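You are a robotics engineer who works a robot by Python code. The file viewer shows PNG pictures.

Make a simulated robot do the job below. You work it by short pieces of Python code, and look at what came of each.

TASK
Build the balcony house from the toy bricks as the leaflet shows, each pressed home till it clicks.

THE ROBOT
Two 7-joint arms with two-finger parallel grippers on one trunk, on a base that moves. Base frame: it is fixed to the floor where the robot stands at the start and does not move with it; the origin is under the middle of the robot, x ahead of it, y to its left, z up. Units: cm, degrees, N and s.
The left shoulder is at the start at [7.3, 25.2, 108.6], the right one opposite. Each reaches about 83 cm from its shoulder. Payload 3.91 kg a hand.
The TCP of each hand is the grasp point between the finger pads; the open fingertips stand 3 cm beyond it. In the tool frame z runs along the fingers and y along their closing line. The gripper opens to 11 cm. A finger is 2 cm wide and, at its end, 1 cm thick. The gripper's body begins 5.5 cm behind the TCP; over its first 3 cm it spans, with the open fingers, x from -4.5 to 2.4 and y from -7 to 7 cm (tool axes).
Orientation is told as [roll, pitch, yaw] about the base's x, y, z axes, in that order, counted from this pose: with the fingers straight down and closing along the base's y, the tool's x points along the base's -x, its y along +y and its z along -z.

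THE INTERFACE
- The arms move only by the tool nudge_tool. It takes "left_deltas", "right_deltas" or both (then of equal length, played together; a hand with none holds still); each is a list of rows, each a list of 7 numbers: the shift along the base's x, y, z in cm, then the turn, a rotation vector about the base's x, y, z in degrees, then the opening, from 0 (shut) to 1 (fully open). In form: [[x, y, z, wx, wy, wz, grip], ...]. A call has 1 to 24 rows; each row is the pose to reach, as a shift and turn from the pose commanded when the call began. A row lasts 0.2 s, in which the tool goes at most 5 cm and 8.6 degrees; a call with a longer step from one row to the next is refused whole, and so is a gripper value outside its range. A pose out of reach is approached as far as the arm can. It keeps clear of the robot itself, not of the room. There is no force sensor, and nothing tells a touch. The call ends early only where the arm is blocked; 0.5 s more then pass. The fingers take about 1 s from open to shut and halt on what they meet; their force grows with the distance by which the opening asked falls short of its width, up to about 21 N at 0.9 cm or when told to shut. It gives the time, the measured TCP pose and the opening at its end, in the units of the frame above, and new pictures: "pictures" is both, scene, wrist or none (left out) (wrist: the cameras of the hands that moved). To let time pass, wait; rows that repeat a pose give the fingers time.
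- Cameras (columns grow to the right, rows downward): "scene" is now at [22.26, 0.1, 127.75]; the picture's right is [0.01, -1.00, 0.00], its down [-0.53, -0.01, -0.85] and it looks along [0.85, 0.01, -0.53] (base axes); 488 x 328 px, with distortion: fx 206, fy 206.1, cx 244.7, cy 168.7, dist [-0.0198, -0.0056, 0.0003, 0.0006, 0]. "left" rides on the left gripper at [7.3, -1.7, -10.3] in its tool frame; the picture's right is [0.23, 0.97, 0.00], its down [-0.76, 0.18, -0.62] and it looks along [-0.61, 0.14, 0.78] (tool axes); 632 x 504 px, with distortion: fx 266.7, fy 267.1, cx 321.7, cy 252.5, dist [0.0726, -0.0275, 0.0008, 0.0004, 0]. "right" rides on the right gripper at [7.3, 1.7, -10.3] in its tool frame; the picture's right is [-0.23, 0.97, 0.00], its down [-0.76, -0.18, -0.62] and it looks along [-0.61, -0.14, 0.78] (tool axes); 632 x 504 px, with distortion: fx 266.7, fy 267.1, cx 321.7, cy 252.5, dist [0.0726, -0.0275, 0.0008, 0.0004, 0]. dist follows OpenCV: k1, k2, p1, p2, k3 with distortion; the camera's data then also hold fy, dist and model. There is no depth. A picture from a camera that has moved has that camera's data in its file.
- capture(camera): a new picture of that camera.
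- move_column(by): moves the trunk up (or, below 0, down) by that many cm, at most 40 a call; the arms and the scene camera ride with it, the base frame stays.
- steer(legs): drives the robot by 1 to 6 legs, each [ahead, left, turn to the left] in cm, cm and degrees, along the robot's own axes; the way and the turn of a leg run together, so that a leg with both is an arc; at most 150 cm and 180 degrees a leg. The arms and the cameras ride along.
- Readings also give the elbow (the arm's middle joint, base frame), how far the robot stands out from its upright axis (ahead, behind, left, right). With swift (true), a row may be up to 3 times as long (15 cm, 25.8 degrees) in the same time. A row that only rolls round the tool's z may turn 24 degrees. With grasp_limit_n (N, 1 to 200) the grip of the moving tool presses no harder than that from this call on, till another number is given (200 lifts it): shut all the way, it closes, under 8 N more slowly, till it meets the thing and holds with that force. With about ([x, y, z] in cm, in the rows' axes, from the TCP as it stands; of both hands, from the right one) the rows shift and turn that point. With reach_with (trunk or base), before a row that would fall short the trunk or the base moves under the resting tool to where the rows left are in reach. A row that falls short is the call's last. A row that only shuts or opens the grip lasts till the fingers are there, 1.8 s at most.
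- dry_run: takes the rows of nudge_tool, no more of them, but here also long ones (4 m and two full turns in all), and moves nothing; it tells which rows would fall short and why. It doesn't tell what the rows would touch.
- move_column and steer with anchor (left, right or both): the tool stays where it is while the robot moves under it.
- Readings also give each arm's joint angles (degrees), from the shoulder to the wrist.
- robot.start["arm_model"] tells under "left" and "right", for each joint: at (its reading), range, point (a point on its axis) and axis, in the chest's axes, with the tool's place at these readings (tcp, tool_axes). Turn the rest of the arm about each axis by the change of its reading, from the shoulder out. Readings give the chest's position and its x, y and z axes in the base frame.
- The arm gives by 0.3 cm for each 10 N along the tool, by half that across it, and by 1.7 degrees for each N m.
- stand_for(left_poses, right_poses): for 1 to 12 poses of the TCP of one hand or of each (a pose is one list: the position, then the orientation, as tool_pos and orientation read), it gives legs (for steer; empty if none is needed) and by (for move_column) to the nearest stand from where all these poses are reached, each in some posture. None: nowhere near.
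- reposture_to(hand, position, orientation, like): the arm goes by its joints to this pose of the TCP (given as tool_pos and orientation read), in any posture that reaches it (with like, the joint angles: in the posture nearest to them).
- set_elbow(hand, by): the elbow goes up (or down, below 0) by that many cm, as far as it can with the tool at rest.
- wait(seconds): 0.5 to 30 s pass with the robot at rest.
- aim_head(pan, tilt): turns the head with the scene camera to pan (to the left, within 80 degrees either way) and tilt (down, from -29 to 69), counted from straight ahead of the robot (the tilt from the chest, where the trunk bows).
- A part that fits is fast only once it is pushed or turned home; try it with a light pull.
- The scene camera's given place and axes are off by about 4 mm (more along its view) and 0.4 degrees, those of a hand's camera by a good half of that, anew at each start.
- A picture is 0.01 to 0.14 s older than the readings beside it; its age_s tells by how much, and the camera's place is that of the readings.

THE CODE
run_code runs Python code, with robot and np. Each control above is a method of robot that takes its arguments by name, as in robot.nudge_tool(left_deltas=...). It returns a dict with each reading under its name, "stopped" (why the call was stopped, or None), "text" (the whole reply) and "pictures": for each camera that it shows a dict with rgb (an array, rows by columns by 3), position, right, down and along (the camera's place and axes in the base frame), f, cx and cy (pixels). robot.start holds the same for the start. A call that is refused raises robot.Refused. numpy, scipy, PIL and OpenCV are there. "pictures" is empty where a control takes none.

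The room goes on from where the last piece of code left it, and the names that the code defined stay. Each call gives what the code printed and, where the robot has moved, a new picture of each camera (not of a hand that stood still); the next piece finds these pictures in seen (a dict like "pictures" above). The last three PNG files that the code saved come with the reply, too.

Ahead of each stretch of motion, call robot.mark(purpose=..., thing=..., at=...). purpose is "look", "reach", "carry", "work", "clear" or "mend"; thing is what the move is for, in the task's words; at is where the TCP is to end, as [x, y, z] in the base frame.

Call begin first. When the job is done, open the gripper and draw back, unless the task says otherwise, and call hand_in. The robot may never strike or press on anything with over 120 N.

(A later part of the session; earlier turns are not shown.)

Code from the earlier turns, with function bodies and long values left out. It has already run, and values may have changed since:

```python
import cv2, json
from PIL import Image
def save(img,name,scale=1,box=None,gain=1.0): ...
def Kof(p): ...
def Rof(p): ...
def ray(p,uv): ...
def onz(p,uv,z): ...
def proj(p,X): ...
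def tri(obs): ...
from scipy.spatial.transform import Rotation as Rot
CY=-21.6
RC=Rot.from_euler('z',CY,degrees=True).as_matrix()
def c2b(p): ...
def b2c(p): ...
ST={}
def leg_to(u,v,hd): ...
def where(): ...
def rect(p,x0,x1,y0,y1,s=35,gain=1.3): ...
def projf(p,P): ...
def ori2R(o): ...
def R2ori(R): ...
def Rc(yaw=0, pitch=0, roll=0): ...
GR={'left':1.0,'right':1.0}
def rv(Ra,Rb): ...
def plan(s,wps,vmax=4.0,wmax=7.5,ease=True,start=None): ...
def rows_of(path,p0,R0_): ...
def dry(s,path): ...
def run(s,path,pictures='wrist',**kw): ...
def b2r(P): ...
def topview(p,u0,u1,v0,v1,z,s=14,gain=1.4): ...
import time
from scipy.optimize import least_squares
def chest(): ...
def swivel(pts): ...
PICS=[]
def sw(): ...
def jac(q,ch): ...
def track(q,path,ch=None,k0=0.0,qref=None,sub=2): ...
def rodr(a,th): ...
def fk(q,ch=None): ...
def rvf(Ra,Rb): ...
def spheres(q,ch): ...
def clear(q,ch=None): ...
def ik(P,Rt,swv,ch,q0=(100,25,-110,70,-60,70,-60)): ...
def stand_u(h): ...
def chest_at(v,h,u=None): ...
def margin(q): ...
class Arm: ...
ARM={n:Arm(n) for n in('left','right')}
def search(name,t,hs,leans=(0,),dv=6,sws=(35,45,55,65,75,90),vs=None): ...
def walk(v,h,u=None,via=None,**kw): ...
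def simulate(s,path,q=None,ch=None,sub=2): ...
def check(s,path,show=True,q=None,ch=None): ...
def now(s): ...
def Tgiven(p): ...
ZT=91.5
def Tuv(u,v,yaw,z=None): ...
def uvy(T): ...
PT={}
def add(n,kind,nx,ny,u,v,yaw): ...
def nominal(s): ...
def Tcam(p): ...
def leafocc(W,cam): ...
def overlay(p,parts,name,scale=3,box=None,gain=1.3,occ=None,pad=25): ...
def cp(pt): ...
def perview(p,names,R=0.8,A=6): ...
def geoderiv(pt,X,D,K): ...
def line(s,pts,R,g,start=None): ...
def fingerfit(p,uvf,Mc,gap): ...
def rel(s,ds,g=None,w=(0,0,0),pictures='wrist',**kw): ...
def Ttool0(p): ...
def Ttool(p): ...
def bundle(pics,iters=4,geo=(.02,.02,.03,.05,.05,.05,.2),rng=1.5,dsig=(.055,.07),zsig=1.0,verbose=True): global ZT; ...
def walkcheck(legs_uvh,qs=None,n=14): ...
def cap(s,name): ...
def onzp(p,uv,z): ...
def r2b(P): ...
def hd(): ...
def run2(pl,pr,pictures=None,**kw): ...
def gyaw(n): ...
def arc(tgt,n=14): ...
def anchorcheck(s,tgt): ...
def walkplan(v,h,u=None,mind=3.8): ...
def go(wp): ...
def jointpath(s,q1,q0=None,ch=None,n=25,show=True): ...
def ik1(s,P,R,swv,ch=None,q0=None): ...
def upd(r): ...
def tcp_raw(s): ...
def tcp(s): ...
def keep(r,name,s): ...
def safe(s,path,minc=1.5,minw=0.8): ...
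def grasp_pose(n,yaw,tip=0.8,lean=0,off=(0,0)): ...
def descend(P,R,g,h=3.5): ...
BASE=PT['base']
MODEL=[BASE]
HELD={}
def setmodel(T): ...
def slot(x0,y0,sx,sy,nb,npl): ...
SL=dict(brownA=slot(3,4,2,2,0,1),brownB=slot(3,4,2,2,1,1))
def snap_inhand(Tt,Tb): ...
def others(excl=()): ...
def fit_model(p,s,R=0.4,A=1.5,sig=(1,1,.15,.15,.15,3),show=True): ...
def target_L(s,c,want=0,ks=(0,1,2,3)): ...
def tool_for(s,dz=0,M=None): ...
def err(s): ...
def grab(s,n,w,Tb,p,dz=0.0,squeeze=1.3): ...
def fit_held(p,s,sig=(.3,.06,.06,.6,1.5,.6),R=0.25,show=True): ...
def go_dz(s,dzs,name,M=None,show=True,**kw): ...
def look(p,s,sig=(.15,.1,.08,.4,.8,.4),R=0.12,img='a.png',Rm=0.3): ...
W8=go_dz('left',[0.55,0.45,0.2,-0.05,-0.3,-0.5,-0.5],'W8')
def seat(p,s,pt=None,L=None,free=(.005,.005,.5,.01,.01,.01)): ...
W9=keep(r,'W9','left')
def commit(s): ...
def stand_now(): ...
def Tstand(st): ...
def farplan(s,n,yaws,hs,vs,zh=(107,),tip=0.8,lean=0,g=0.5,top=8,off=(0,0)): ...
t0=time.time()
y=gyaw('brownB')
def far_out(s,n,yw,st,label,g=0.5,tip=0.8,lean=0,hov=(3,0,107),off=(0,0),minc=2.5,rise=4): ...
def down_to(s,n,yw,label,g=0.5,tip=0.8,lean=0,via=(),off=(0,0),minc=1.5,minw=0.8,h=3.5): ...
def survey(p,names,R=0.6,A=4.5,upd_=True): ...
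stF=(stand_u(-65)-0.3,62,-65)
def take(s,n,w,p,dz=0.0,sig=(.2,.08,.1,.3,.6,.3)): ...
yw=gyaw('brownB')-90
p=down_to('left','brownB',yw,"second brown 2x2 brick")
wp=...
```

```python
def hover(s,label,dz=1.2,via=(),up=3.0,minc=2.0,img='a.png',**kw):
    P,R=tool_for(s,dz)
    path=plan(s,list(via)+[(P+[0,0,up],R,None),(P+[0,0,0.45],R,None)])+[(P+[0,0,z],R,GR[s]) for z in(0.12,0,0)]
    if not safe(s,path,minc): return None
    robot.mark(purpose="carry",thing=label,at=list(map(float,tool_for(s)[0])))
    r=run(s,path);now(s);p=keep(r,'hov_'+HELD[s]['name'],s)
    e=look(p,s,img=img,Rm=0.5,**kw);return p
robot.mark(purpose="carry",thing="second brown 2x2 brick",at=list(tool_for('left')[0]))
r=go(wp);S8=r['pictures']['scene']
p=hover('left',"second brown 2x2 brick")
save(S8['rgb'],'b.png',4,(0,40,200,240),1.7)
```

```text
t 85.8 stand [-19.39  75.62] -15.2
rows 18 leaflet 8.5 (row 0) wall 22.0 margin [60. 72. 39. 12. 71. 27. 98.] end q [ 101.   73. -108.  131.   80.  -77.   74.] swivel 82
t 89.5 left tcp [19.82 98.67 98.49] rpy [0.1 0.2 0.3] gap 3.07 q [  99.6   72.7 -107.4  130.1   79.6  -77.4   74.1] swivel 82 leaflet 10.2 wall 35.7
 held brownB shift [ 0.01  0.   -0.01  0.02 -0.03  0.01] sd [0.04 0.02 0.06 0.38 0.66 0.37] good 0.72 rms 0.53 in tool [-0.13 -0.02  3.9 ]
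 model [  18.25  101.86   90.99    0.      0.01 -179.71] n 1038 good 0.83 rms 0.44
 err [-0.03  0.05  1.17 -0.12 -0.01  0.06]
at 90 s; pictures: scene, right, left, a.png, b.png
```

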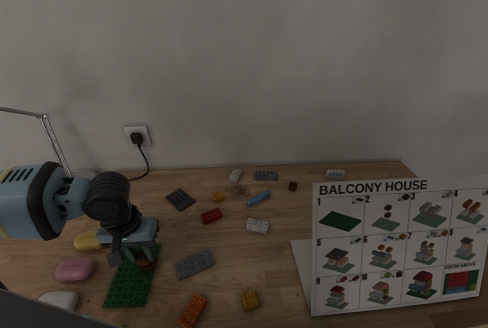

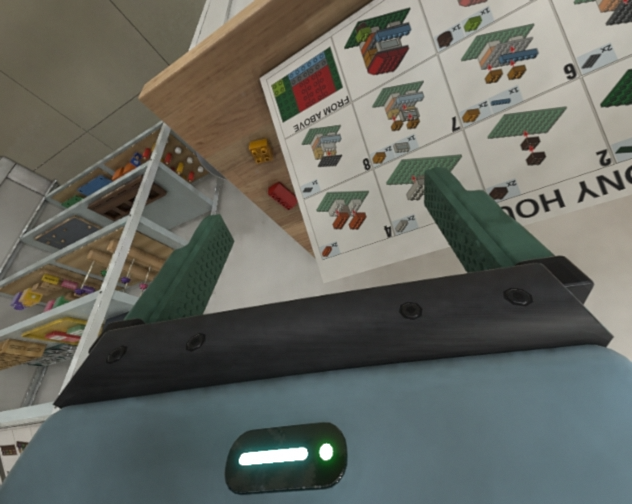

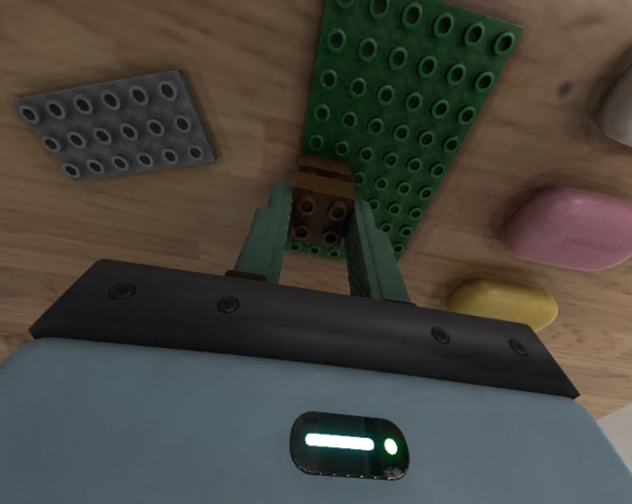

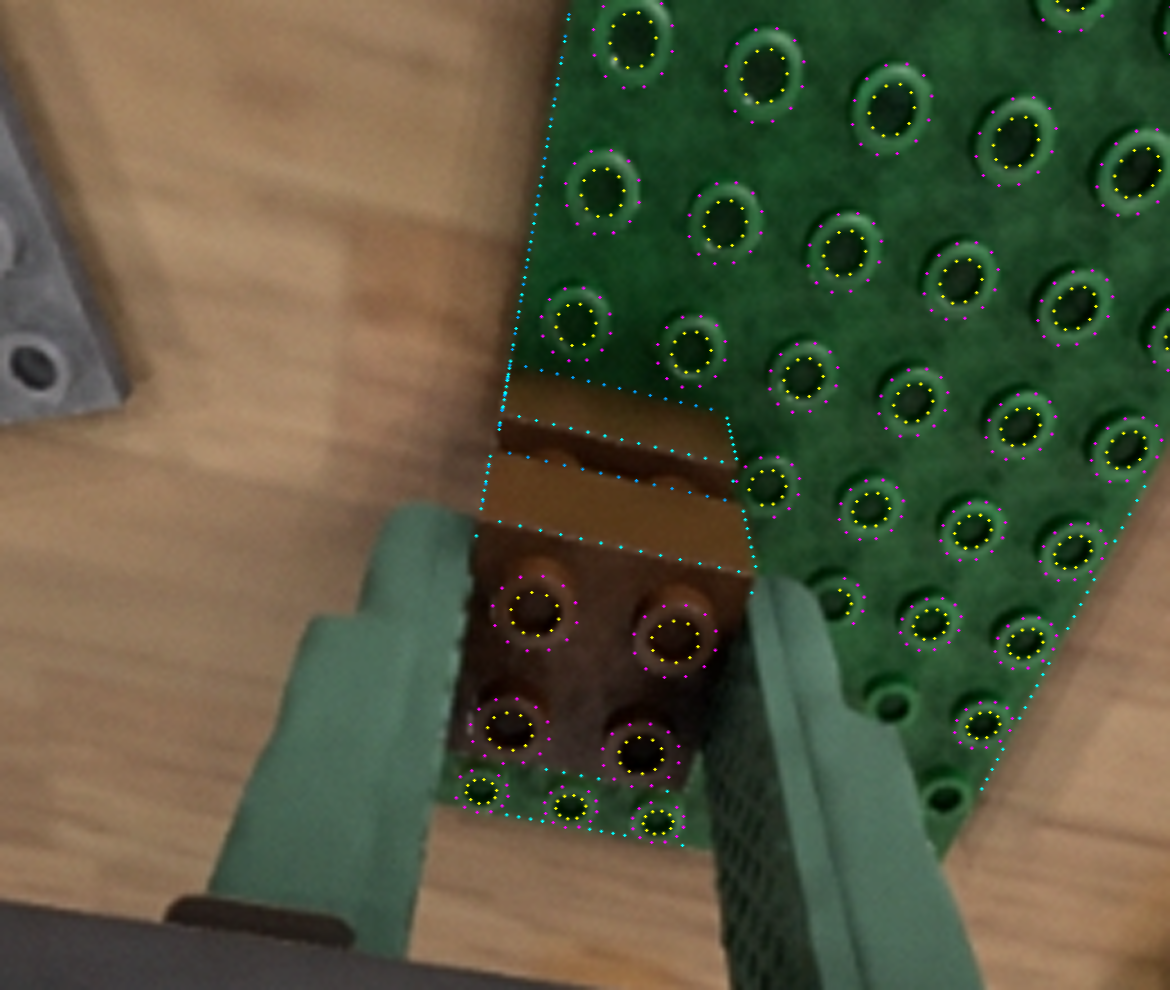

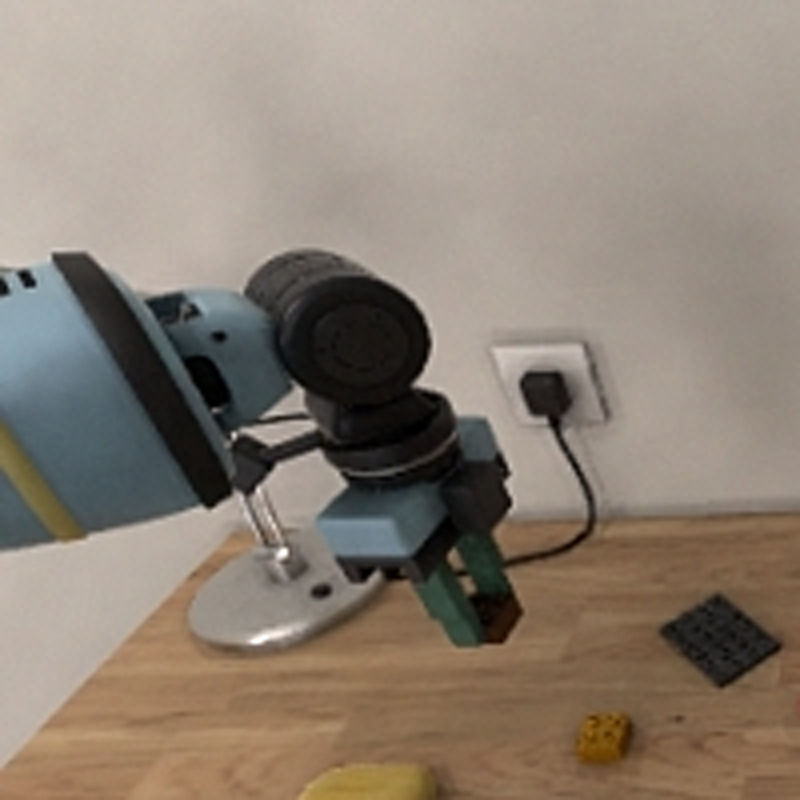

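```python
def press(s,label,over=0.55,img='a.png',top=(0.75,0.5)):
    h=HELD[s];h['M']=h['Mn']
    robot.mark(purpose="work",thing=label,at=list(map(float,tool_for(s)[0])))
    dzs=list(top)+list(np.arange(0.25,-over+0.1,-0.27))+[-over,-over]
    P0=tool_for(s)[0];p=go_dz(s,dzs,'prs_'+h['name']);now(s)
    e=look(p,s,sig=(.15,.1,.2,.4,2.0,.4),Rm=0.4,img=img);i=seat(p,s);print(' seat z %.3f good %.2f'%(i['x'][2],i['good']))
    h['cmd']=-over;h['slip']=h['M'][2,3]-h['Mn'][2,3];h['p']=p;h['e']=e;h['seat']=i['x'][2]
    return abs(i['x'][2])<0.09 and i['good']>0.45 and np.abs(e[:2]).max()<0.15
def pull(s,lift=0.33):
    h=HELD[s];p0=h['p'];up=-h['cmd']-max(0,h['slip'])
    r=rel(s,[(0,0,up*0.8),(0,0,up+lift*0.8),(0,0,up+lift)]);p=keep(r,'pul_'+h['name'],s)
    Tc=Tcam(p);z0=BASE['T'][2,3];setmodel(Tc@inv(Tcam(p0))@BASE['T']);T0=BASE['T'].copy()
    h['M']=h['Mn'];fit_held(p,s,sig=(.15,.1,.15,.4,2.5,.4),R=0.12,show=False)
    i=refine(p,Tc,Ttool(p),MODEL,MODEL+[h['pt']],None,(1,1,1,2,2,2),frame=T0,rngs=(4,3,2,1.2),pxs=2.5)
    j=seat(p,s);print(' pull: hand rose %.2f, model shift in camera'%(Ttool(p)[2,3]-Ttool(p0)[2,3]),i['x'],'good %.2f; seat z %.3f good %.2f'%(i['good'],j['x'][2],j['good']))
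    h['lift']=lift
    return abs(j['x'][2])<0.09 and i['good']>0.5 and j['good']>0.45
def release(s,label,gap):
    h=HELD[s];l=h['lift'];g=GR[s]
    robot.mark(purpose="clear",thing=label,at=list(map(float,tcp(s)[0]+[0,0,4])))
    r=upd(robot.nudge_tool(**{s+'_deltas':[[0,0,-l*0.7,0,0,0,g],[0,0,-l,0,0,0,g],[0,0,-l,0,0,0,gap/11]]}));GR[s]=gap/11
    commit(s)
lab="second brown 2x2 brick"
if press('left',lab):
    if pull('left'): release('left',lab,4.8);now('left')
```

```text
t 91.0 left tcp [19.76 98.62 97.37] rpy [-0.01  0.06  0.32] gap 3.07 q [  97.9   72.3 -107.8  129.5   77.9  -76.    74.2] swivel 81 leaflet 10.2 wall 35.7
 held brownB shift [-0.   -0.   -0.02 -0.01  0.23  0.02] sd [0.06 0.02 0.1  0.39 1.33 0.37] good 0.59 rms 0.58 in tool [-0.12 -0.02  3.92]
 model [  18.27  101.8    90.99    0.01    0.01 -179.72] n 1009 good 0.83 rms 0.45
 err [ 0.    0.    0.03 -0.01 -0.07  0.07]
 seat z 0.026 good 0.61
 pull: hand rose 0.13, model shift in camera [-0.    0.    0.01  0.02  0.11 -0.02] good 0.83; seat z 0.031 good 0.56
t 92.7 left tcp [19.8  98.63 97.22] rpy [-0.1  0.2  0.4] gap 4.76 q [  97.7   72.5 -107.6  129.6   77.8  -76.    74.2] swivel 81 leaflet 10.2 wall 35.8
at 93 s; pictures: scene, left, a.png
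```

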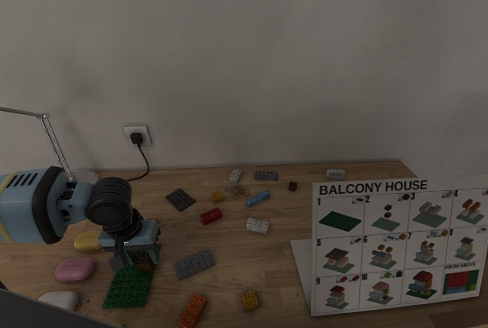

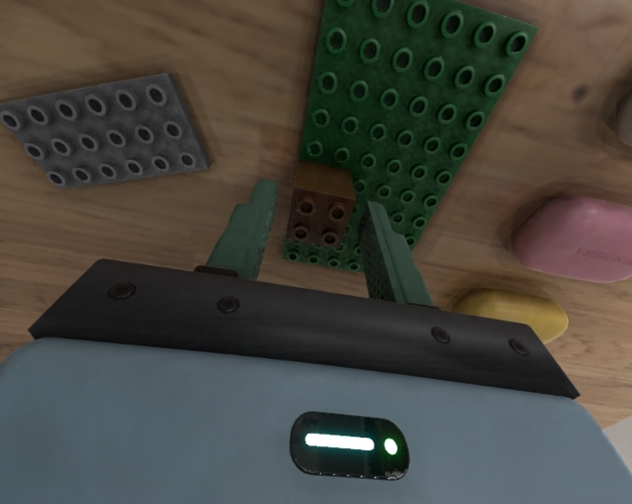

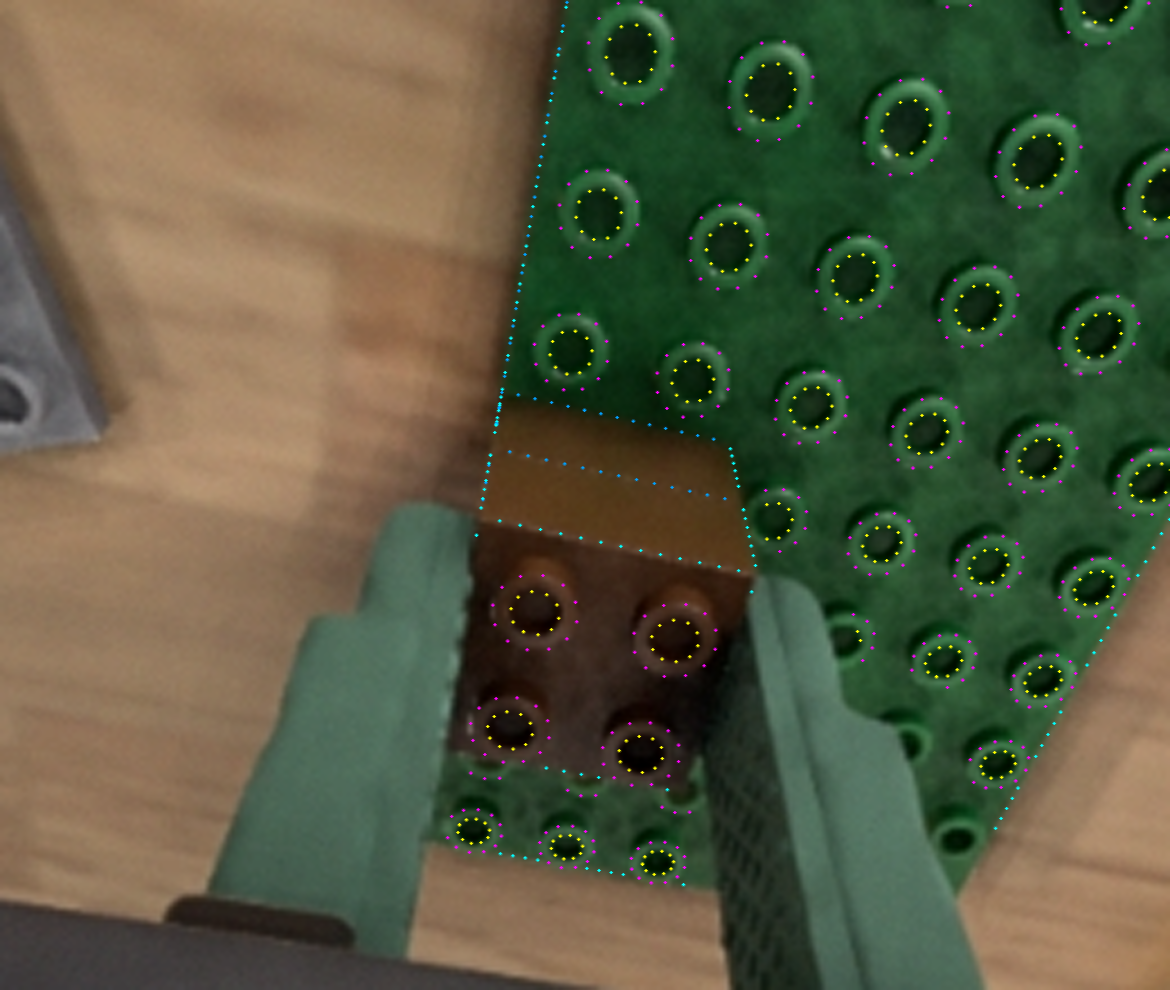

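```python
def bgmove(p0,p1):
    """camera shift between two near pictures from the counter's texture"""
    g0=cv2.cvtColor(p0['rgb'],cv2.COLOR_RGB2GRAY).astype(np.float32);g1=cv2.cvtColor(p1['rgb'],cv2.COLOR_RGB2GRAY).astype(np.float32)
    def hp(g): return np.clip(128+500*(cv2.GaussianBlur(g,(0,0),1.2)/(cv2.GaussianBlur(g,(0,0),8)+5)-1),0,255).astype(np.uint8)
    a,b=hp(g0),hp(g1);m=np.zeros(a.shape,np.uint8);m[12:250,12:620]=255;m[150:,190:450]=0
    pts=cv2.goodFeaturesToTrack(a,400,0.005,7,mask=m,blockSize=9).reshape(-1,2)
    Tc=Tcam(p0);q=dict(p0,position=Tc[:3,3],right=Tc[:3,0],down=Tc[:3,1],along=Tc[:3,2]);X=onz(q,pts,ZT)
    Xm=ap(inv(BASE['T']),X);k=((np.abs(Xm[:,1])>8.5)|(Xm[:,0]>11))&(b2c(X)[:,0]>1);pts,X=pts[k],X[k]
    n,st,_=cv2.calcOpticalFlowPyrLK(a,b,pts.astype(np.float32),None,winSize=(21,21),maxLevel=2);k=st.ravel()==1
    Y=ap(inv(Tc),X[k]);f=lambda x:(pcam(p0,ap(dT(np.r_[-Tc[:3,:3].T@x[:3],x[3:]]),Y))-n[k]).ravel()
    s_=least_squares(lambda x:np.r_[f(x),x[3:]*3],np.zeros(6),loss='cauchy',f_scale=0.3);return s_.x[:3]
byname=lambda n:[p for p in PICS if p['name']==n][-1]
print(bgmove(byname('prs_brownB'),byname('pul_brownB')),bgmove(W8,W9))
_pull=pull
def pull(s,lift=0.38):
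    ok=_pull(s,lift);h=HELD[s];d=bgmove(h['p'],byname('pul_'+h['name']));print(' background says the hand rose %.2f'%d[2]);h['rose']=d[2]
    return ok and d[2]>0.12
SL.update(whiteL=slot(1,2,2,4,0,1),whiteR=slot(5,2,2,4,0,1),orangeL=slot(1,2,2,4,1,1),orangeR=slot(5,2,2,4,1,1),
 grayL=slot(1,0,3,6,2,1),grayR=slot(4,0,3,6,2,1),blue=slot(1,0,6,1,2,2),yelL0=slot(1,4,2,2,2,2),yelR0=slot(5,4,2,2,2,2),
 yelL1=slot(1,4,2,2,3,2),yelR1=slot(5,4,2,2,3,2),window=slot(2,2,4,1,2,2),dark=slot(1,2,6,4,4,2),
 slopeL=slot(1,2,2,4,4,3),red=slot(3,2,2,4,4,3),slopeR=slot(5,2,2,4,4,3),round=slot(8,0,2,2,0,1),lime=slot(8,0,2,2,1,1))
n='whiteA';yw=gyaw(n);P,R=grasp_pose(n,yw);p0=tcp('left')[0]
via=[(p0+[0,0,4],None,None),((p0+P)/2+[0,0,6],Rc(yw/2),0.75)]
check('left',plan('left',via+descend(P,R,0.75)));print(yw)
```

```text
[0.   0.12 0.2 ] [0.02 0.12 0.29]
rows 12 leaflet 7.2 (row 10) wall 25.2 margin [68. 39. 41. 13. 74. 34. 96.] end q [  93.   16. -102.   78.   87.  -76.   60.] swivel 83
-18.00518072654397
at 93 s; pictures: none, as the robot has not moved
```

```python
lab="first white 2x4 brick"
p=down_to('left',n,yw,lab,g=0.75,via=via)
def carry_via(s,z=None):
    p0=tcp(s)[0];P,R=tool_for(s,1.2);m=(p0+P)/2;m[2]=max(p0[2],P[2])+5.0 if z is None else z
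    return [(p0+[0,0,3.5],None,None),(m,cv2.Rodrigues(rvf(tcp(s)[1],R)*0.6)[0]@tcp(s)[1],None)]
if p and p['good']>0.5:
    pg=take('left',n,6.37,p);HELD['left']['L']=target_L('left',SL['whiteL'],ks=(0,2))
    p=hover('left',lab,dz=1.2,via=carry_via('left'),up=4.5)
```

```text
rows 12 leaflet 7.2 (row 10) wall 25.2 margin [68. 39. 41. 13. 74. 34. 96.] end q [  93.   16. -102.   78.   87.  -76.   60.] swivel 83
t 95.6 left tcp [30.38 68.85 94.71] rpy [  0.1   0.  -18. ] gap 8.25 q [  93.3   15.7 -102.1   78.1   87.4  -75.7   60.5] swivel 82 leaflet 7.6 wall 25.2
 pre whiteA [ 30.29  68.68  90.89 -18.69] was [ 30.45  68.75 -18.01] good 0.55 in tool [ 0.04 -0.16  3.82]
 gap 6.3
 held whiteA shift [ 0.07 -0.03 -0.09 -0.02 -0.16 -0.  ] sd [0.03 0.01 0.04 0.27 0.46 0.24] good 0.75 rms 0.51 in tool [-0.03 -0.03  3.91]
rows 15 leaflet 7.2 (row 0) wall 25.1 margin [67. 39. 39. 20. 74. 34. 99.] end q [  98.   72. -108.  123.   80.  -75.   68.] swivel 80
t 99.2 left tcp [ 23.21 100.23  96.55] rpy [-0.1  0.1  0.1] gap 6.25 q [  99.2   72.4 -108.6  123.1   79.8  -74.5   67.5] swivel 80 leaflet 10.1 wall 32.7
 held whiteA shift [-0.11 -0.02 -0.15 -0.07 -0.04  0.02] sd [0.03 0.02 0.06 0.37 0.61 0.3 ] good 0.61 rms 0.63 in tool [ 0.08 -0.05  4.06]
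 model [ 17.78 101.91  91.01  -0.    -0.02 179.38] n 780 good 0.75 rms 0.51
 err [-0.4   0.1   1.13  0.16  0.12  0.76]
at 99 s; pictures: scene, left, a.png
```

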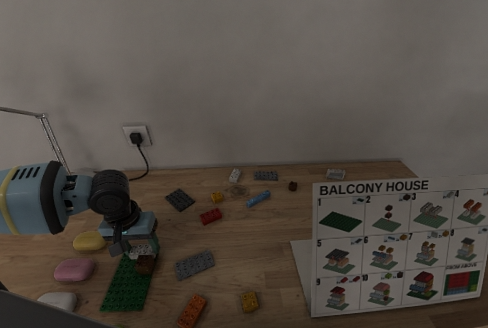

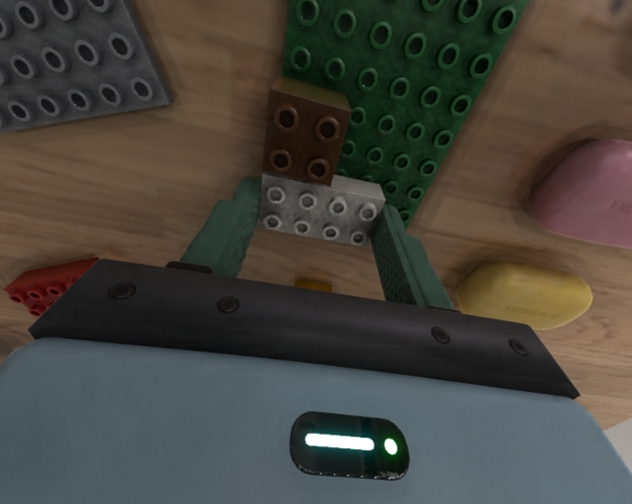

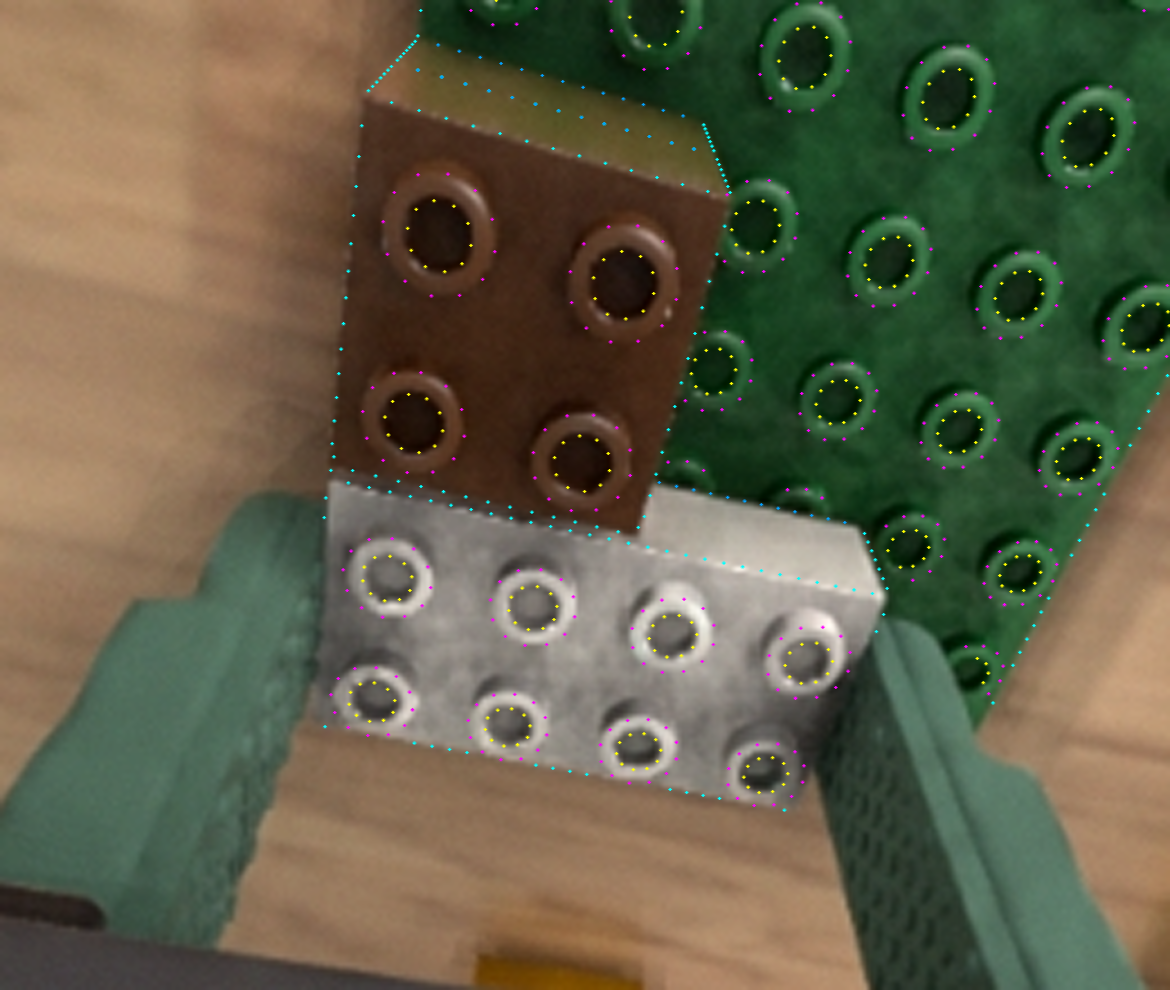

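```python
ph=byname('hov_whiteA')
def sbs(ps,box,name,scale=8,gain=1.6):
    a=np.vstack([cv2.resize(np.clip(p['rgb'][box[1]:box[3],box[0]:box[2]]*gain,0,255).astype(np.uint8),None,fx=scale,fy=scale,interpolation=cv2.INTER_CUBIC) for p in ps]);Image.fromarray(a).save(name)
sbs([pg,ph],(245,165,400,252),'a.png',7,1.3)
def stud_shift(p0,p1,pt0):
    uv=pcam(p0,ap(inv(Tcam(p0))@pt0,np.c_[studs(HELD[p0['side']]['pt']),np.full(len(studs(HELD[p0['side']]['pt'])),hgt(HELD[p0['side']]['pt'])+G['SH'])]))
    def hp(p):
        g=cv2.cvtColor(p['rgb'],cv2.COLOR_RGB2GRAY).astype(np.float32);return np.clip(128+250*(g/(cv2.GaussianBlur(g,(0,0),4)+3)-1),0,255).astype(np.uint8)
    n,st,_=cv2.calcOpticalFlowPyrLK(hp(p0),hp(p1),uv.astype(np.float32),None,winSize=(19,19),maxLevel=1);return n-uv
print(stud_shift(pg,ph,Ttool(pg)@HELD['left']['M']))
fit_held(pg,'left',sig=(.2,.08,.3,.3,.6,.3),R=0.1);overlay(pg,[HELD['left']['pt']],'b.png',8,(245,165,400,252),1.3)
```

```text
[[ 0.78 -2.92]
 [ 0.39 -2.97]
 [-0.28 -3.16]
 [-0.76 -3.53]
 [ 0.78 -3.16]
 [ 0.34 -3.46]
 [-0.14 -3.59]
 [-0.57 -3.46]]
 held whiteA shift [ 0.01  0.   -0.03 -0.02 -0.11  0.01] sd [0.03 0.01 0.05 0.27 0.46 0.23] good 0.76 rms 0.50 in tool [-0.04 -0.03  3.94]
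at 99 s; pictures: a.png, b.png
```

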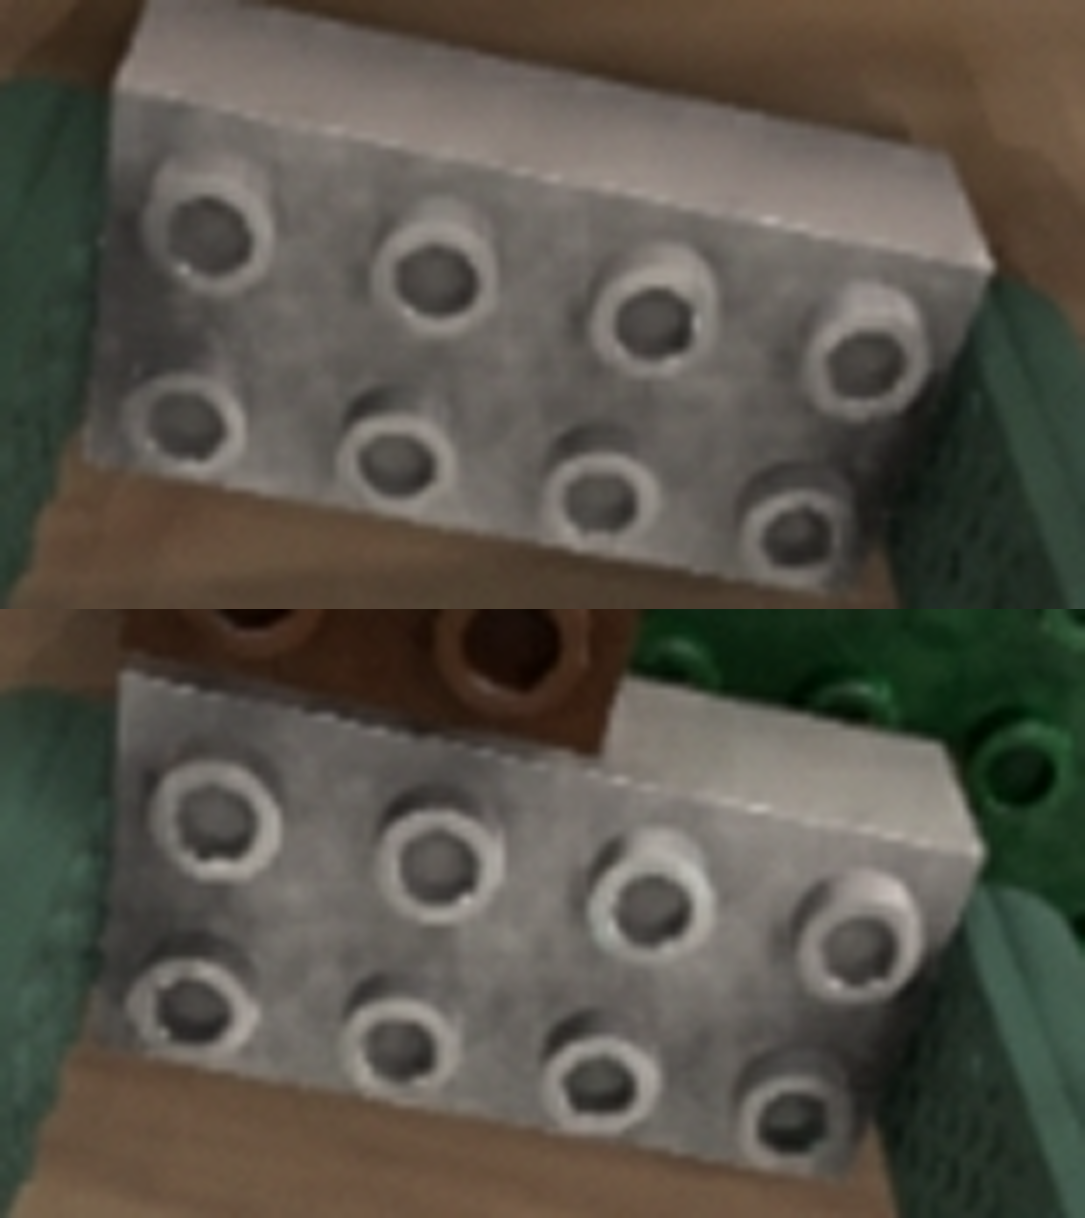

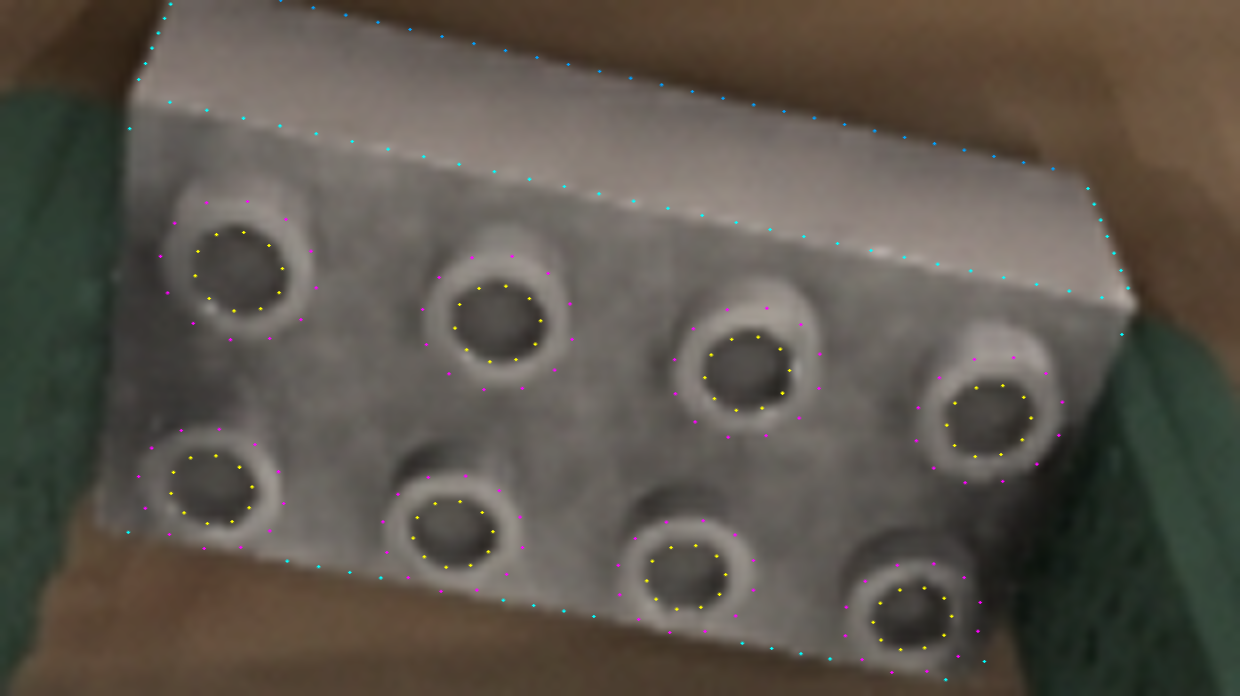

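```python
fit_held(pg,'left',sig=(.5,.1,.5,1,6,1),R=0.1);Mg=HELD['left']['Mn'].copy()
Msave=HELD['left']['M'].copy();HELD['left']['M']=Mg
for sg in((.5,.1,.5,1,6,1),(.5,.1,.5,.3,.3,.3)):
    HELD['left']['M']=T4(np.eye(3),[0,0,0.27])@Mg
    fit_held(ph,'left',sig=sg,R=0.1);print(rv(Mg[:3,:3],HELD['left']['Mn'][:3,:3]))
fit_model(ph,'left',sig=(1,1,.5,2,2,3));print(err('left'))
overlay(ph,MODEL+[HELD['left']['pt']],'a.png',7,(240,120,420,260),1.4)
print(ST['left_finger_gap'],GR)
```

```text
held whiteA shift [ 0.01  0.   -0.02 -0.07 -0.53 -0.  ] sd [0.03 0.01 0.05 0.66 0.7  0.42] good 0.78 rms 0.51 in tool [-0.05 -0.03  3.93]
 held whiteA shift [-0.01  0.   -0.06  0.   -0.07  0.2 ] sd [0.03 0.02 0.06 0.73 0.78 0.46] good 0.81 rms 0.41 in tool [-0.04 -0.02  4.26]
[-0.   -0.07 -0.2 ]
 held whiteA shift [-0.01  0.   -0.06 -0.02  0.    0.06] sd [0.03 0.02 0.06 0.28 0.28 0.23] good 0.80 rms 0.43 in tool [-0.04 -0.02  4.26]
[ 0.02  0.   -0.06]
 model [ 17.77 101.91  91.01  -0.03  -0.27 179.38] n 783 good 0.76 rms 0.50
[-0.52  0.08  0.95  0.19  0.86  0.8 ]
6.25 {'left': 0.46090909090909093, 'right': 1.0}
at 99 s; pictures: a.png
```

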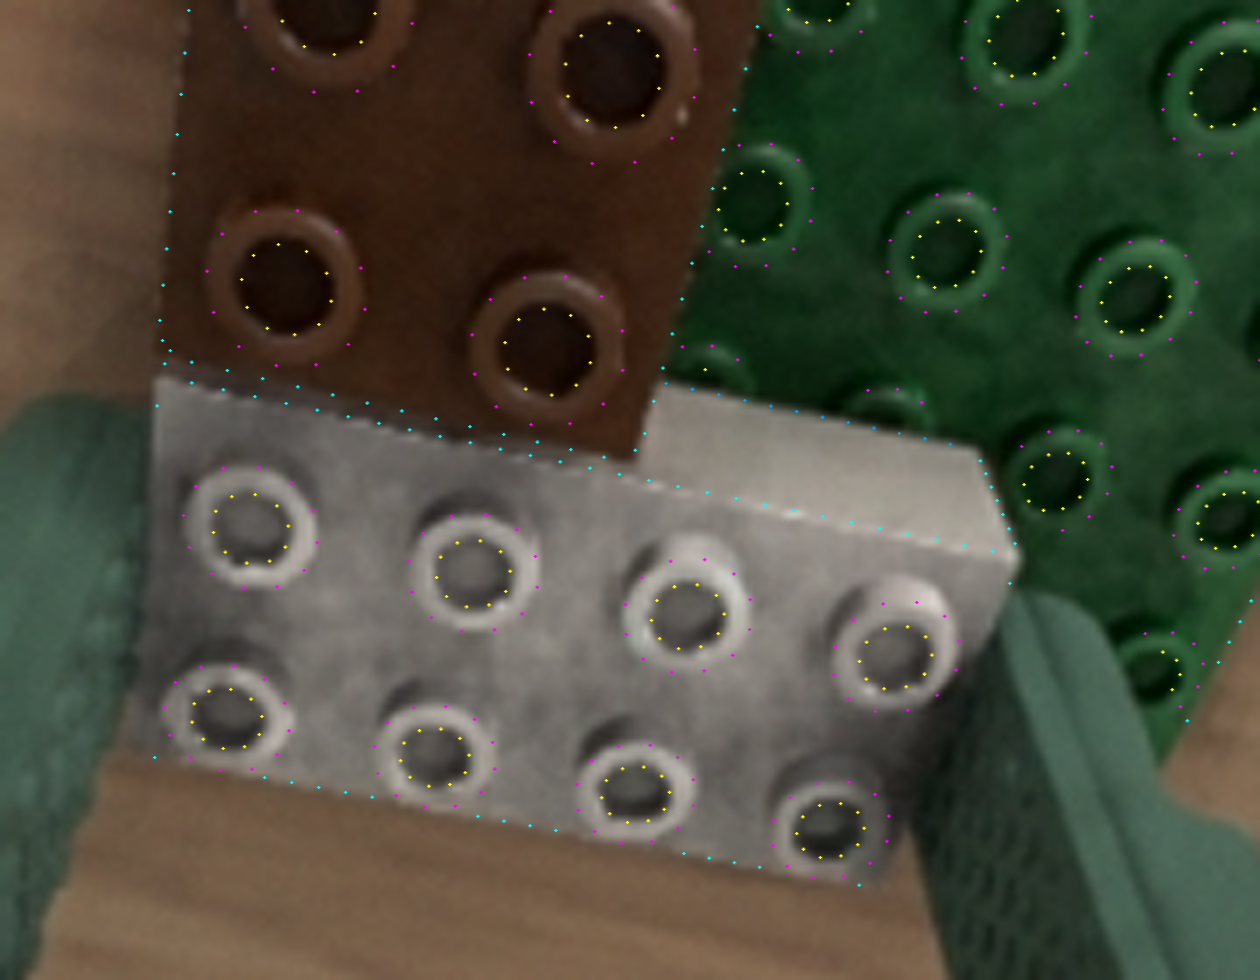

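```python
HELD['left']['M']=HELD['left']['Mn'];fit_model(ph,'left')
def adjust(s,dzs=(0.85,0.72,0.7,0.7),img='a.png',side=(0,0)):
    h=HELD[s];h['M']=h['Mn'];sv=BASE['T'][:3,:3]@np.array([side[0],side[1],0])
    path=[(tool_for(s,dz)[0]+sv,tool_for(s,dz)[1],GR[s]) for dz in dzs]
    r=run(s,path);p=keep(r,'adj_'+h['name'],s);now(s);return look(p,s,img=img)
e=adjust('left',side=(-0.04,0))
```

```text
model [ 17.78 101.91  91.01  -0.    -0.02 179.38] n 783 good 0.75 rms 0.51
t 100.1 left tcp [ 22.52 100.36  96.33] rpy [-0.06  0.61 -0.32] gap 6.25 q [  98.7   72.7 -108.8  123.6   79.6  -74.4   67.2] swivel 80 leaflet 10.2 wall 33.0
 held whiteA shift [-0.   0.  -0.   0.  -0.1 -0. ] sd [0.03 0.01 0.05 0.36 0.58 0.29] good 0.71 rms 0.48 in tool [-0.04 -0.02  4.26]
 model [ 17.74 101.97  90.98   0.01  -0.02 179.44] n 795 good 0.73 rms 0.52
 err [ 0.02 -0.01  0.59  0.15  0.17  0.29]
at 100 s; pictures: scene, left, a.png
```

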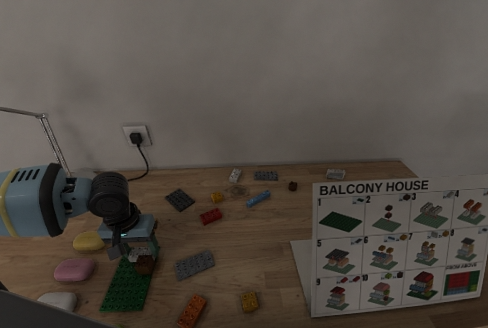

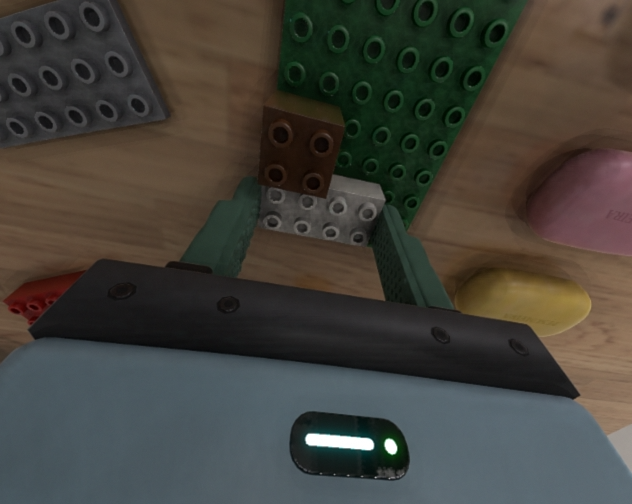

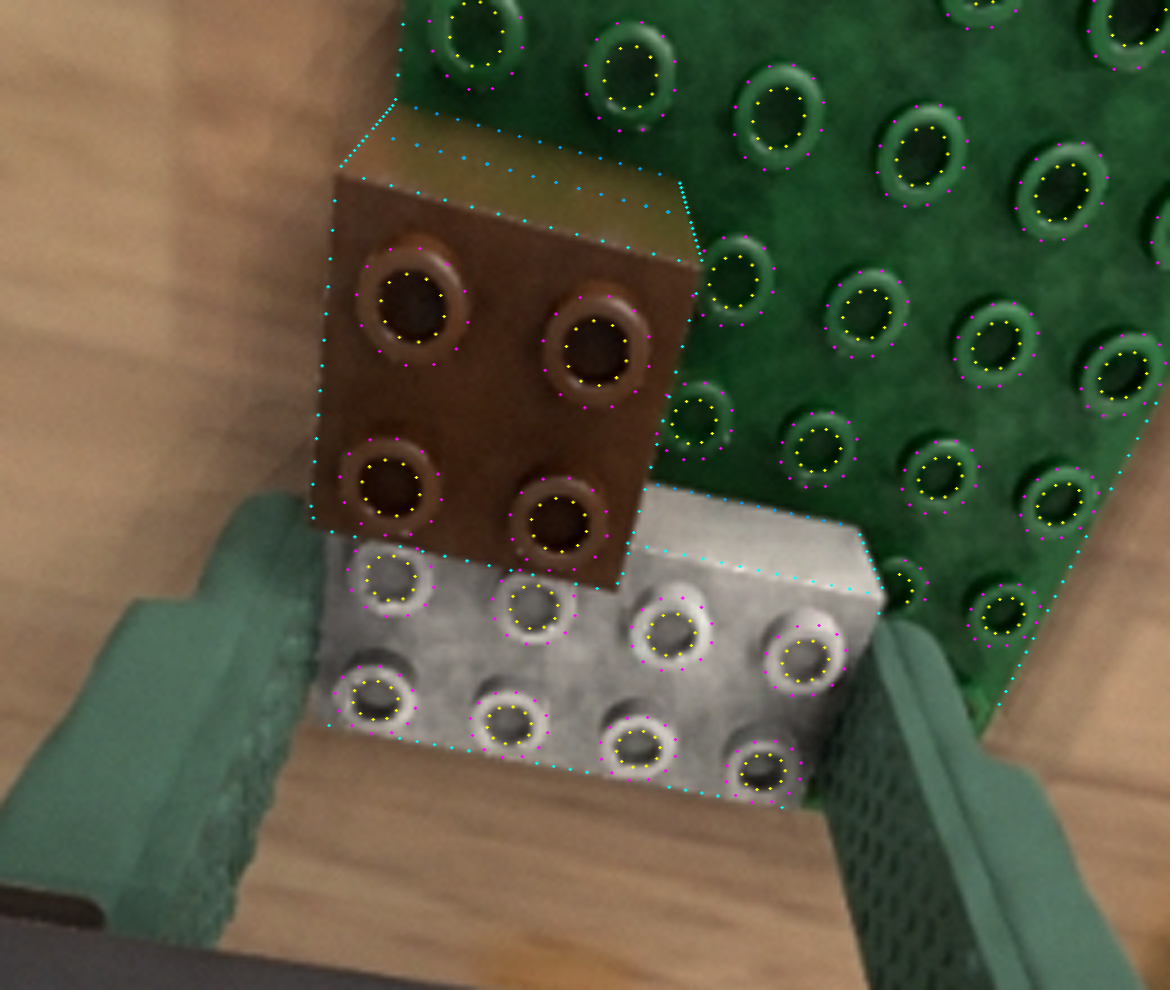

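```python
ok=press('left',lab,over=0.7,top=(0.5,));print('slip',HELD['left']['slip'])
if ok:
    if pull('left'): release('left',lab,8.0);now('left')
```

```text
t 101.6 left tcp [ 22.5  100.21  96.02] rpy [ 0.47  0.83 -0.89] gap 6.25 q [  98.    71.9 -108.7  122.9   79.4  -74.4   66.8] swivel 79 leaflet 10.1 wall 32.8
 held whiteA shift [ 0.02  0.01 -0.03  0.01  0.16 -0.03] sd [0.03 0.02 0.06 0.36 0.81 0.3 ] good 0.67 rms 0.49 in tool [-0.05 -0.01  4.29]
 model [ 17.69 101.9   91.    -0.    -0.02 179.16] n 786 good 0.73 rms 0.53
 err [-0.03 -0.01  0.23 -0.38 -0.22 -0.03]
 seat z 0.278 good 0.78
slip -0.029231675447661587
at 102 s; pictures: scene, left, a.png
```

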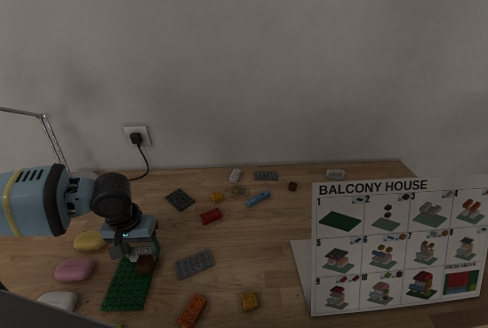

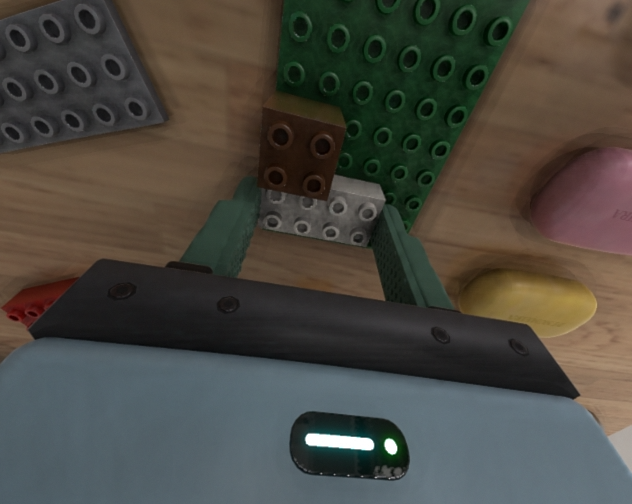

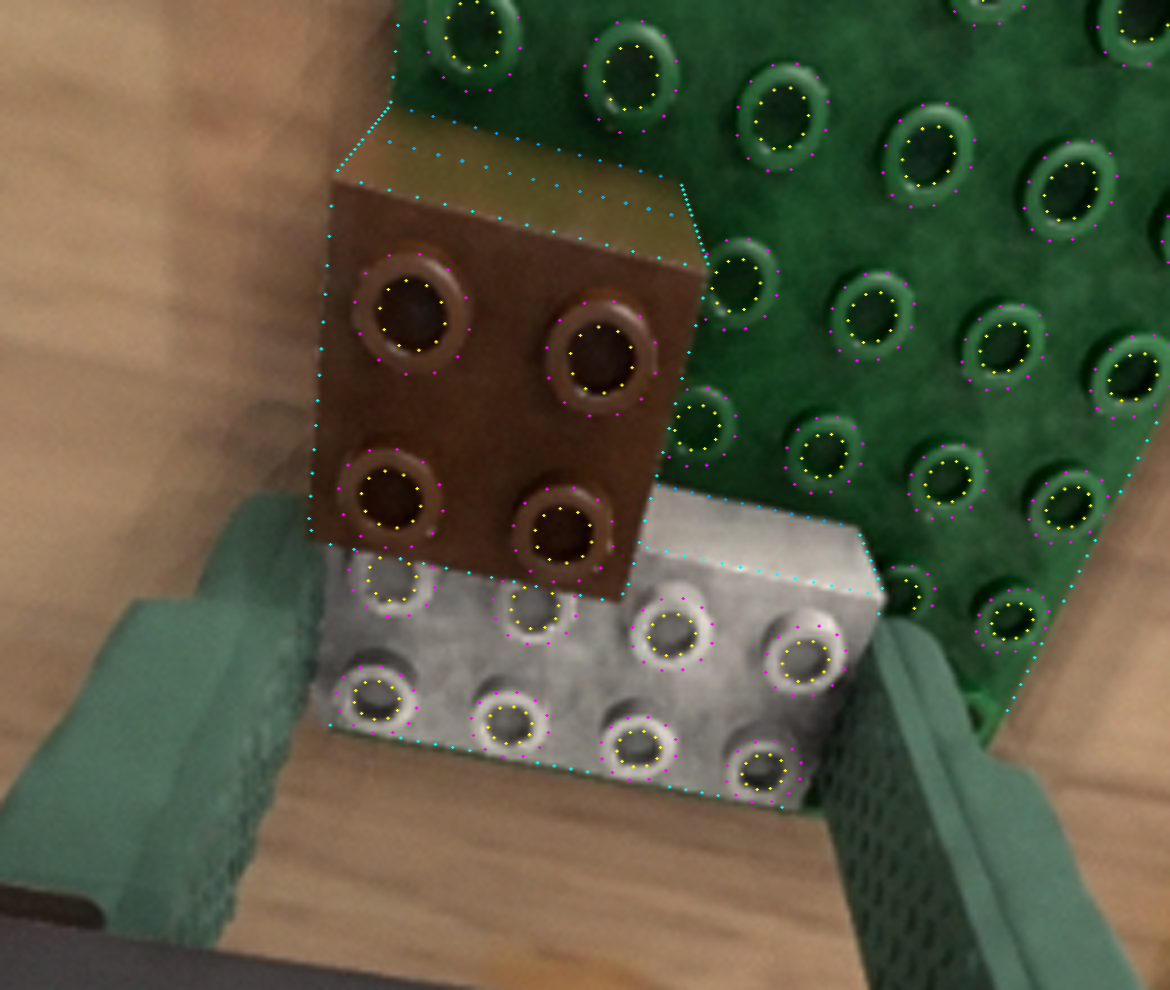

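```python
def more(s,extra,img='a.png'):
    h=HELD[s];M0=h['M'].copy();h['M']=h['Mn'];n=int(np.ceil(extra/0.25))
    r=rel(s,[(0,0,-extra*(k+1)/n) for k in range(n)]+[(0,0,-extra)]);p=keep(r,'prs_'+h['name'],s);now(s)
    e=look(p,s,sig=(.15,.1,.4,.4,2.0,.4),R=0.3,Rm=0.4,img=img);i=seat(p,s);h['M']=M0
    h['cmd']-=extra;h['slip']=M0[2,3]-h['Mn'][2,3];h['p']=p;h['e']=e;h['seat']=i['x'][2]
    print(' seat z %.3f good %.2f slip %.2f force ~%.0f N'%(i['x'][2],i['good'],h['slip'],(i['x'][2]-h['cmd']-h['slip'])/0.03))
    return abs(i['x'][2])<0.09 and i['good']>0.45 and np.abs(e[:2]).max()<0.15
ok=more('left',0.5)
```

```text
t 102.3 left tcp [ 22.41 100.25  95.74] rpy [ 0.38  0.67 -0.83] gap 6.25 q [  97.6   71.8 -108.8  122.8   78.9  -74.    67. ] swivel 79 leaflet 10.1 wall 32.9
 held whiteA shift [ 0.    0.    0.04 -0.02 -0.08  0.02] sd [0.03 0.02 0.06 0.36 0.79 0.3 ] good 0.64 rms 0.52 in tool [-0.06 -0.01  4.25]
 model [ 17.62 101.93  90.98   0.01  -0.02 179.2 ] n 802 good 0.72 rms 0.54
 err [-0.03 -0.02  0.   -0.28  0.03  0.  ]
 seat z 0.042 good 0.72 slip 0.01 force ~41 N
at 102 s; pictures: scene, left, a.png
```

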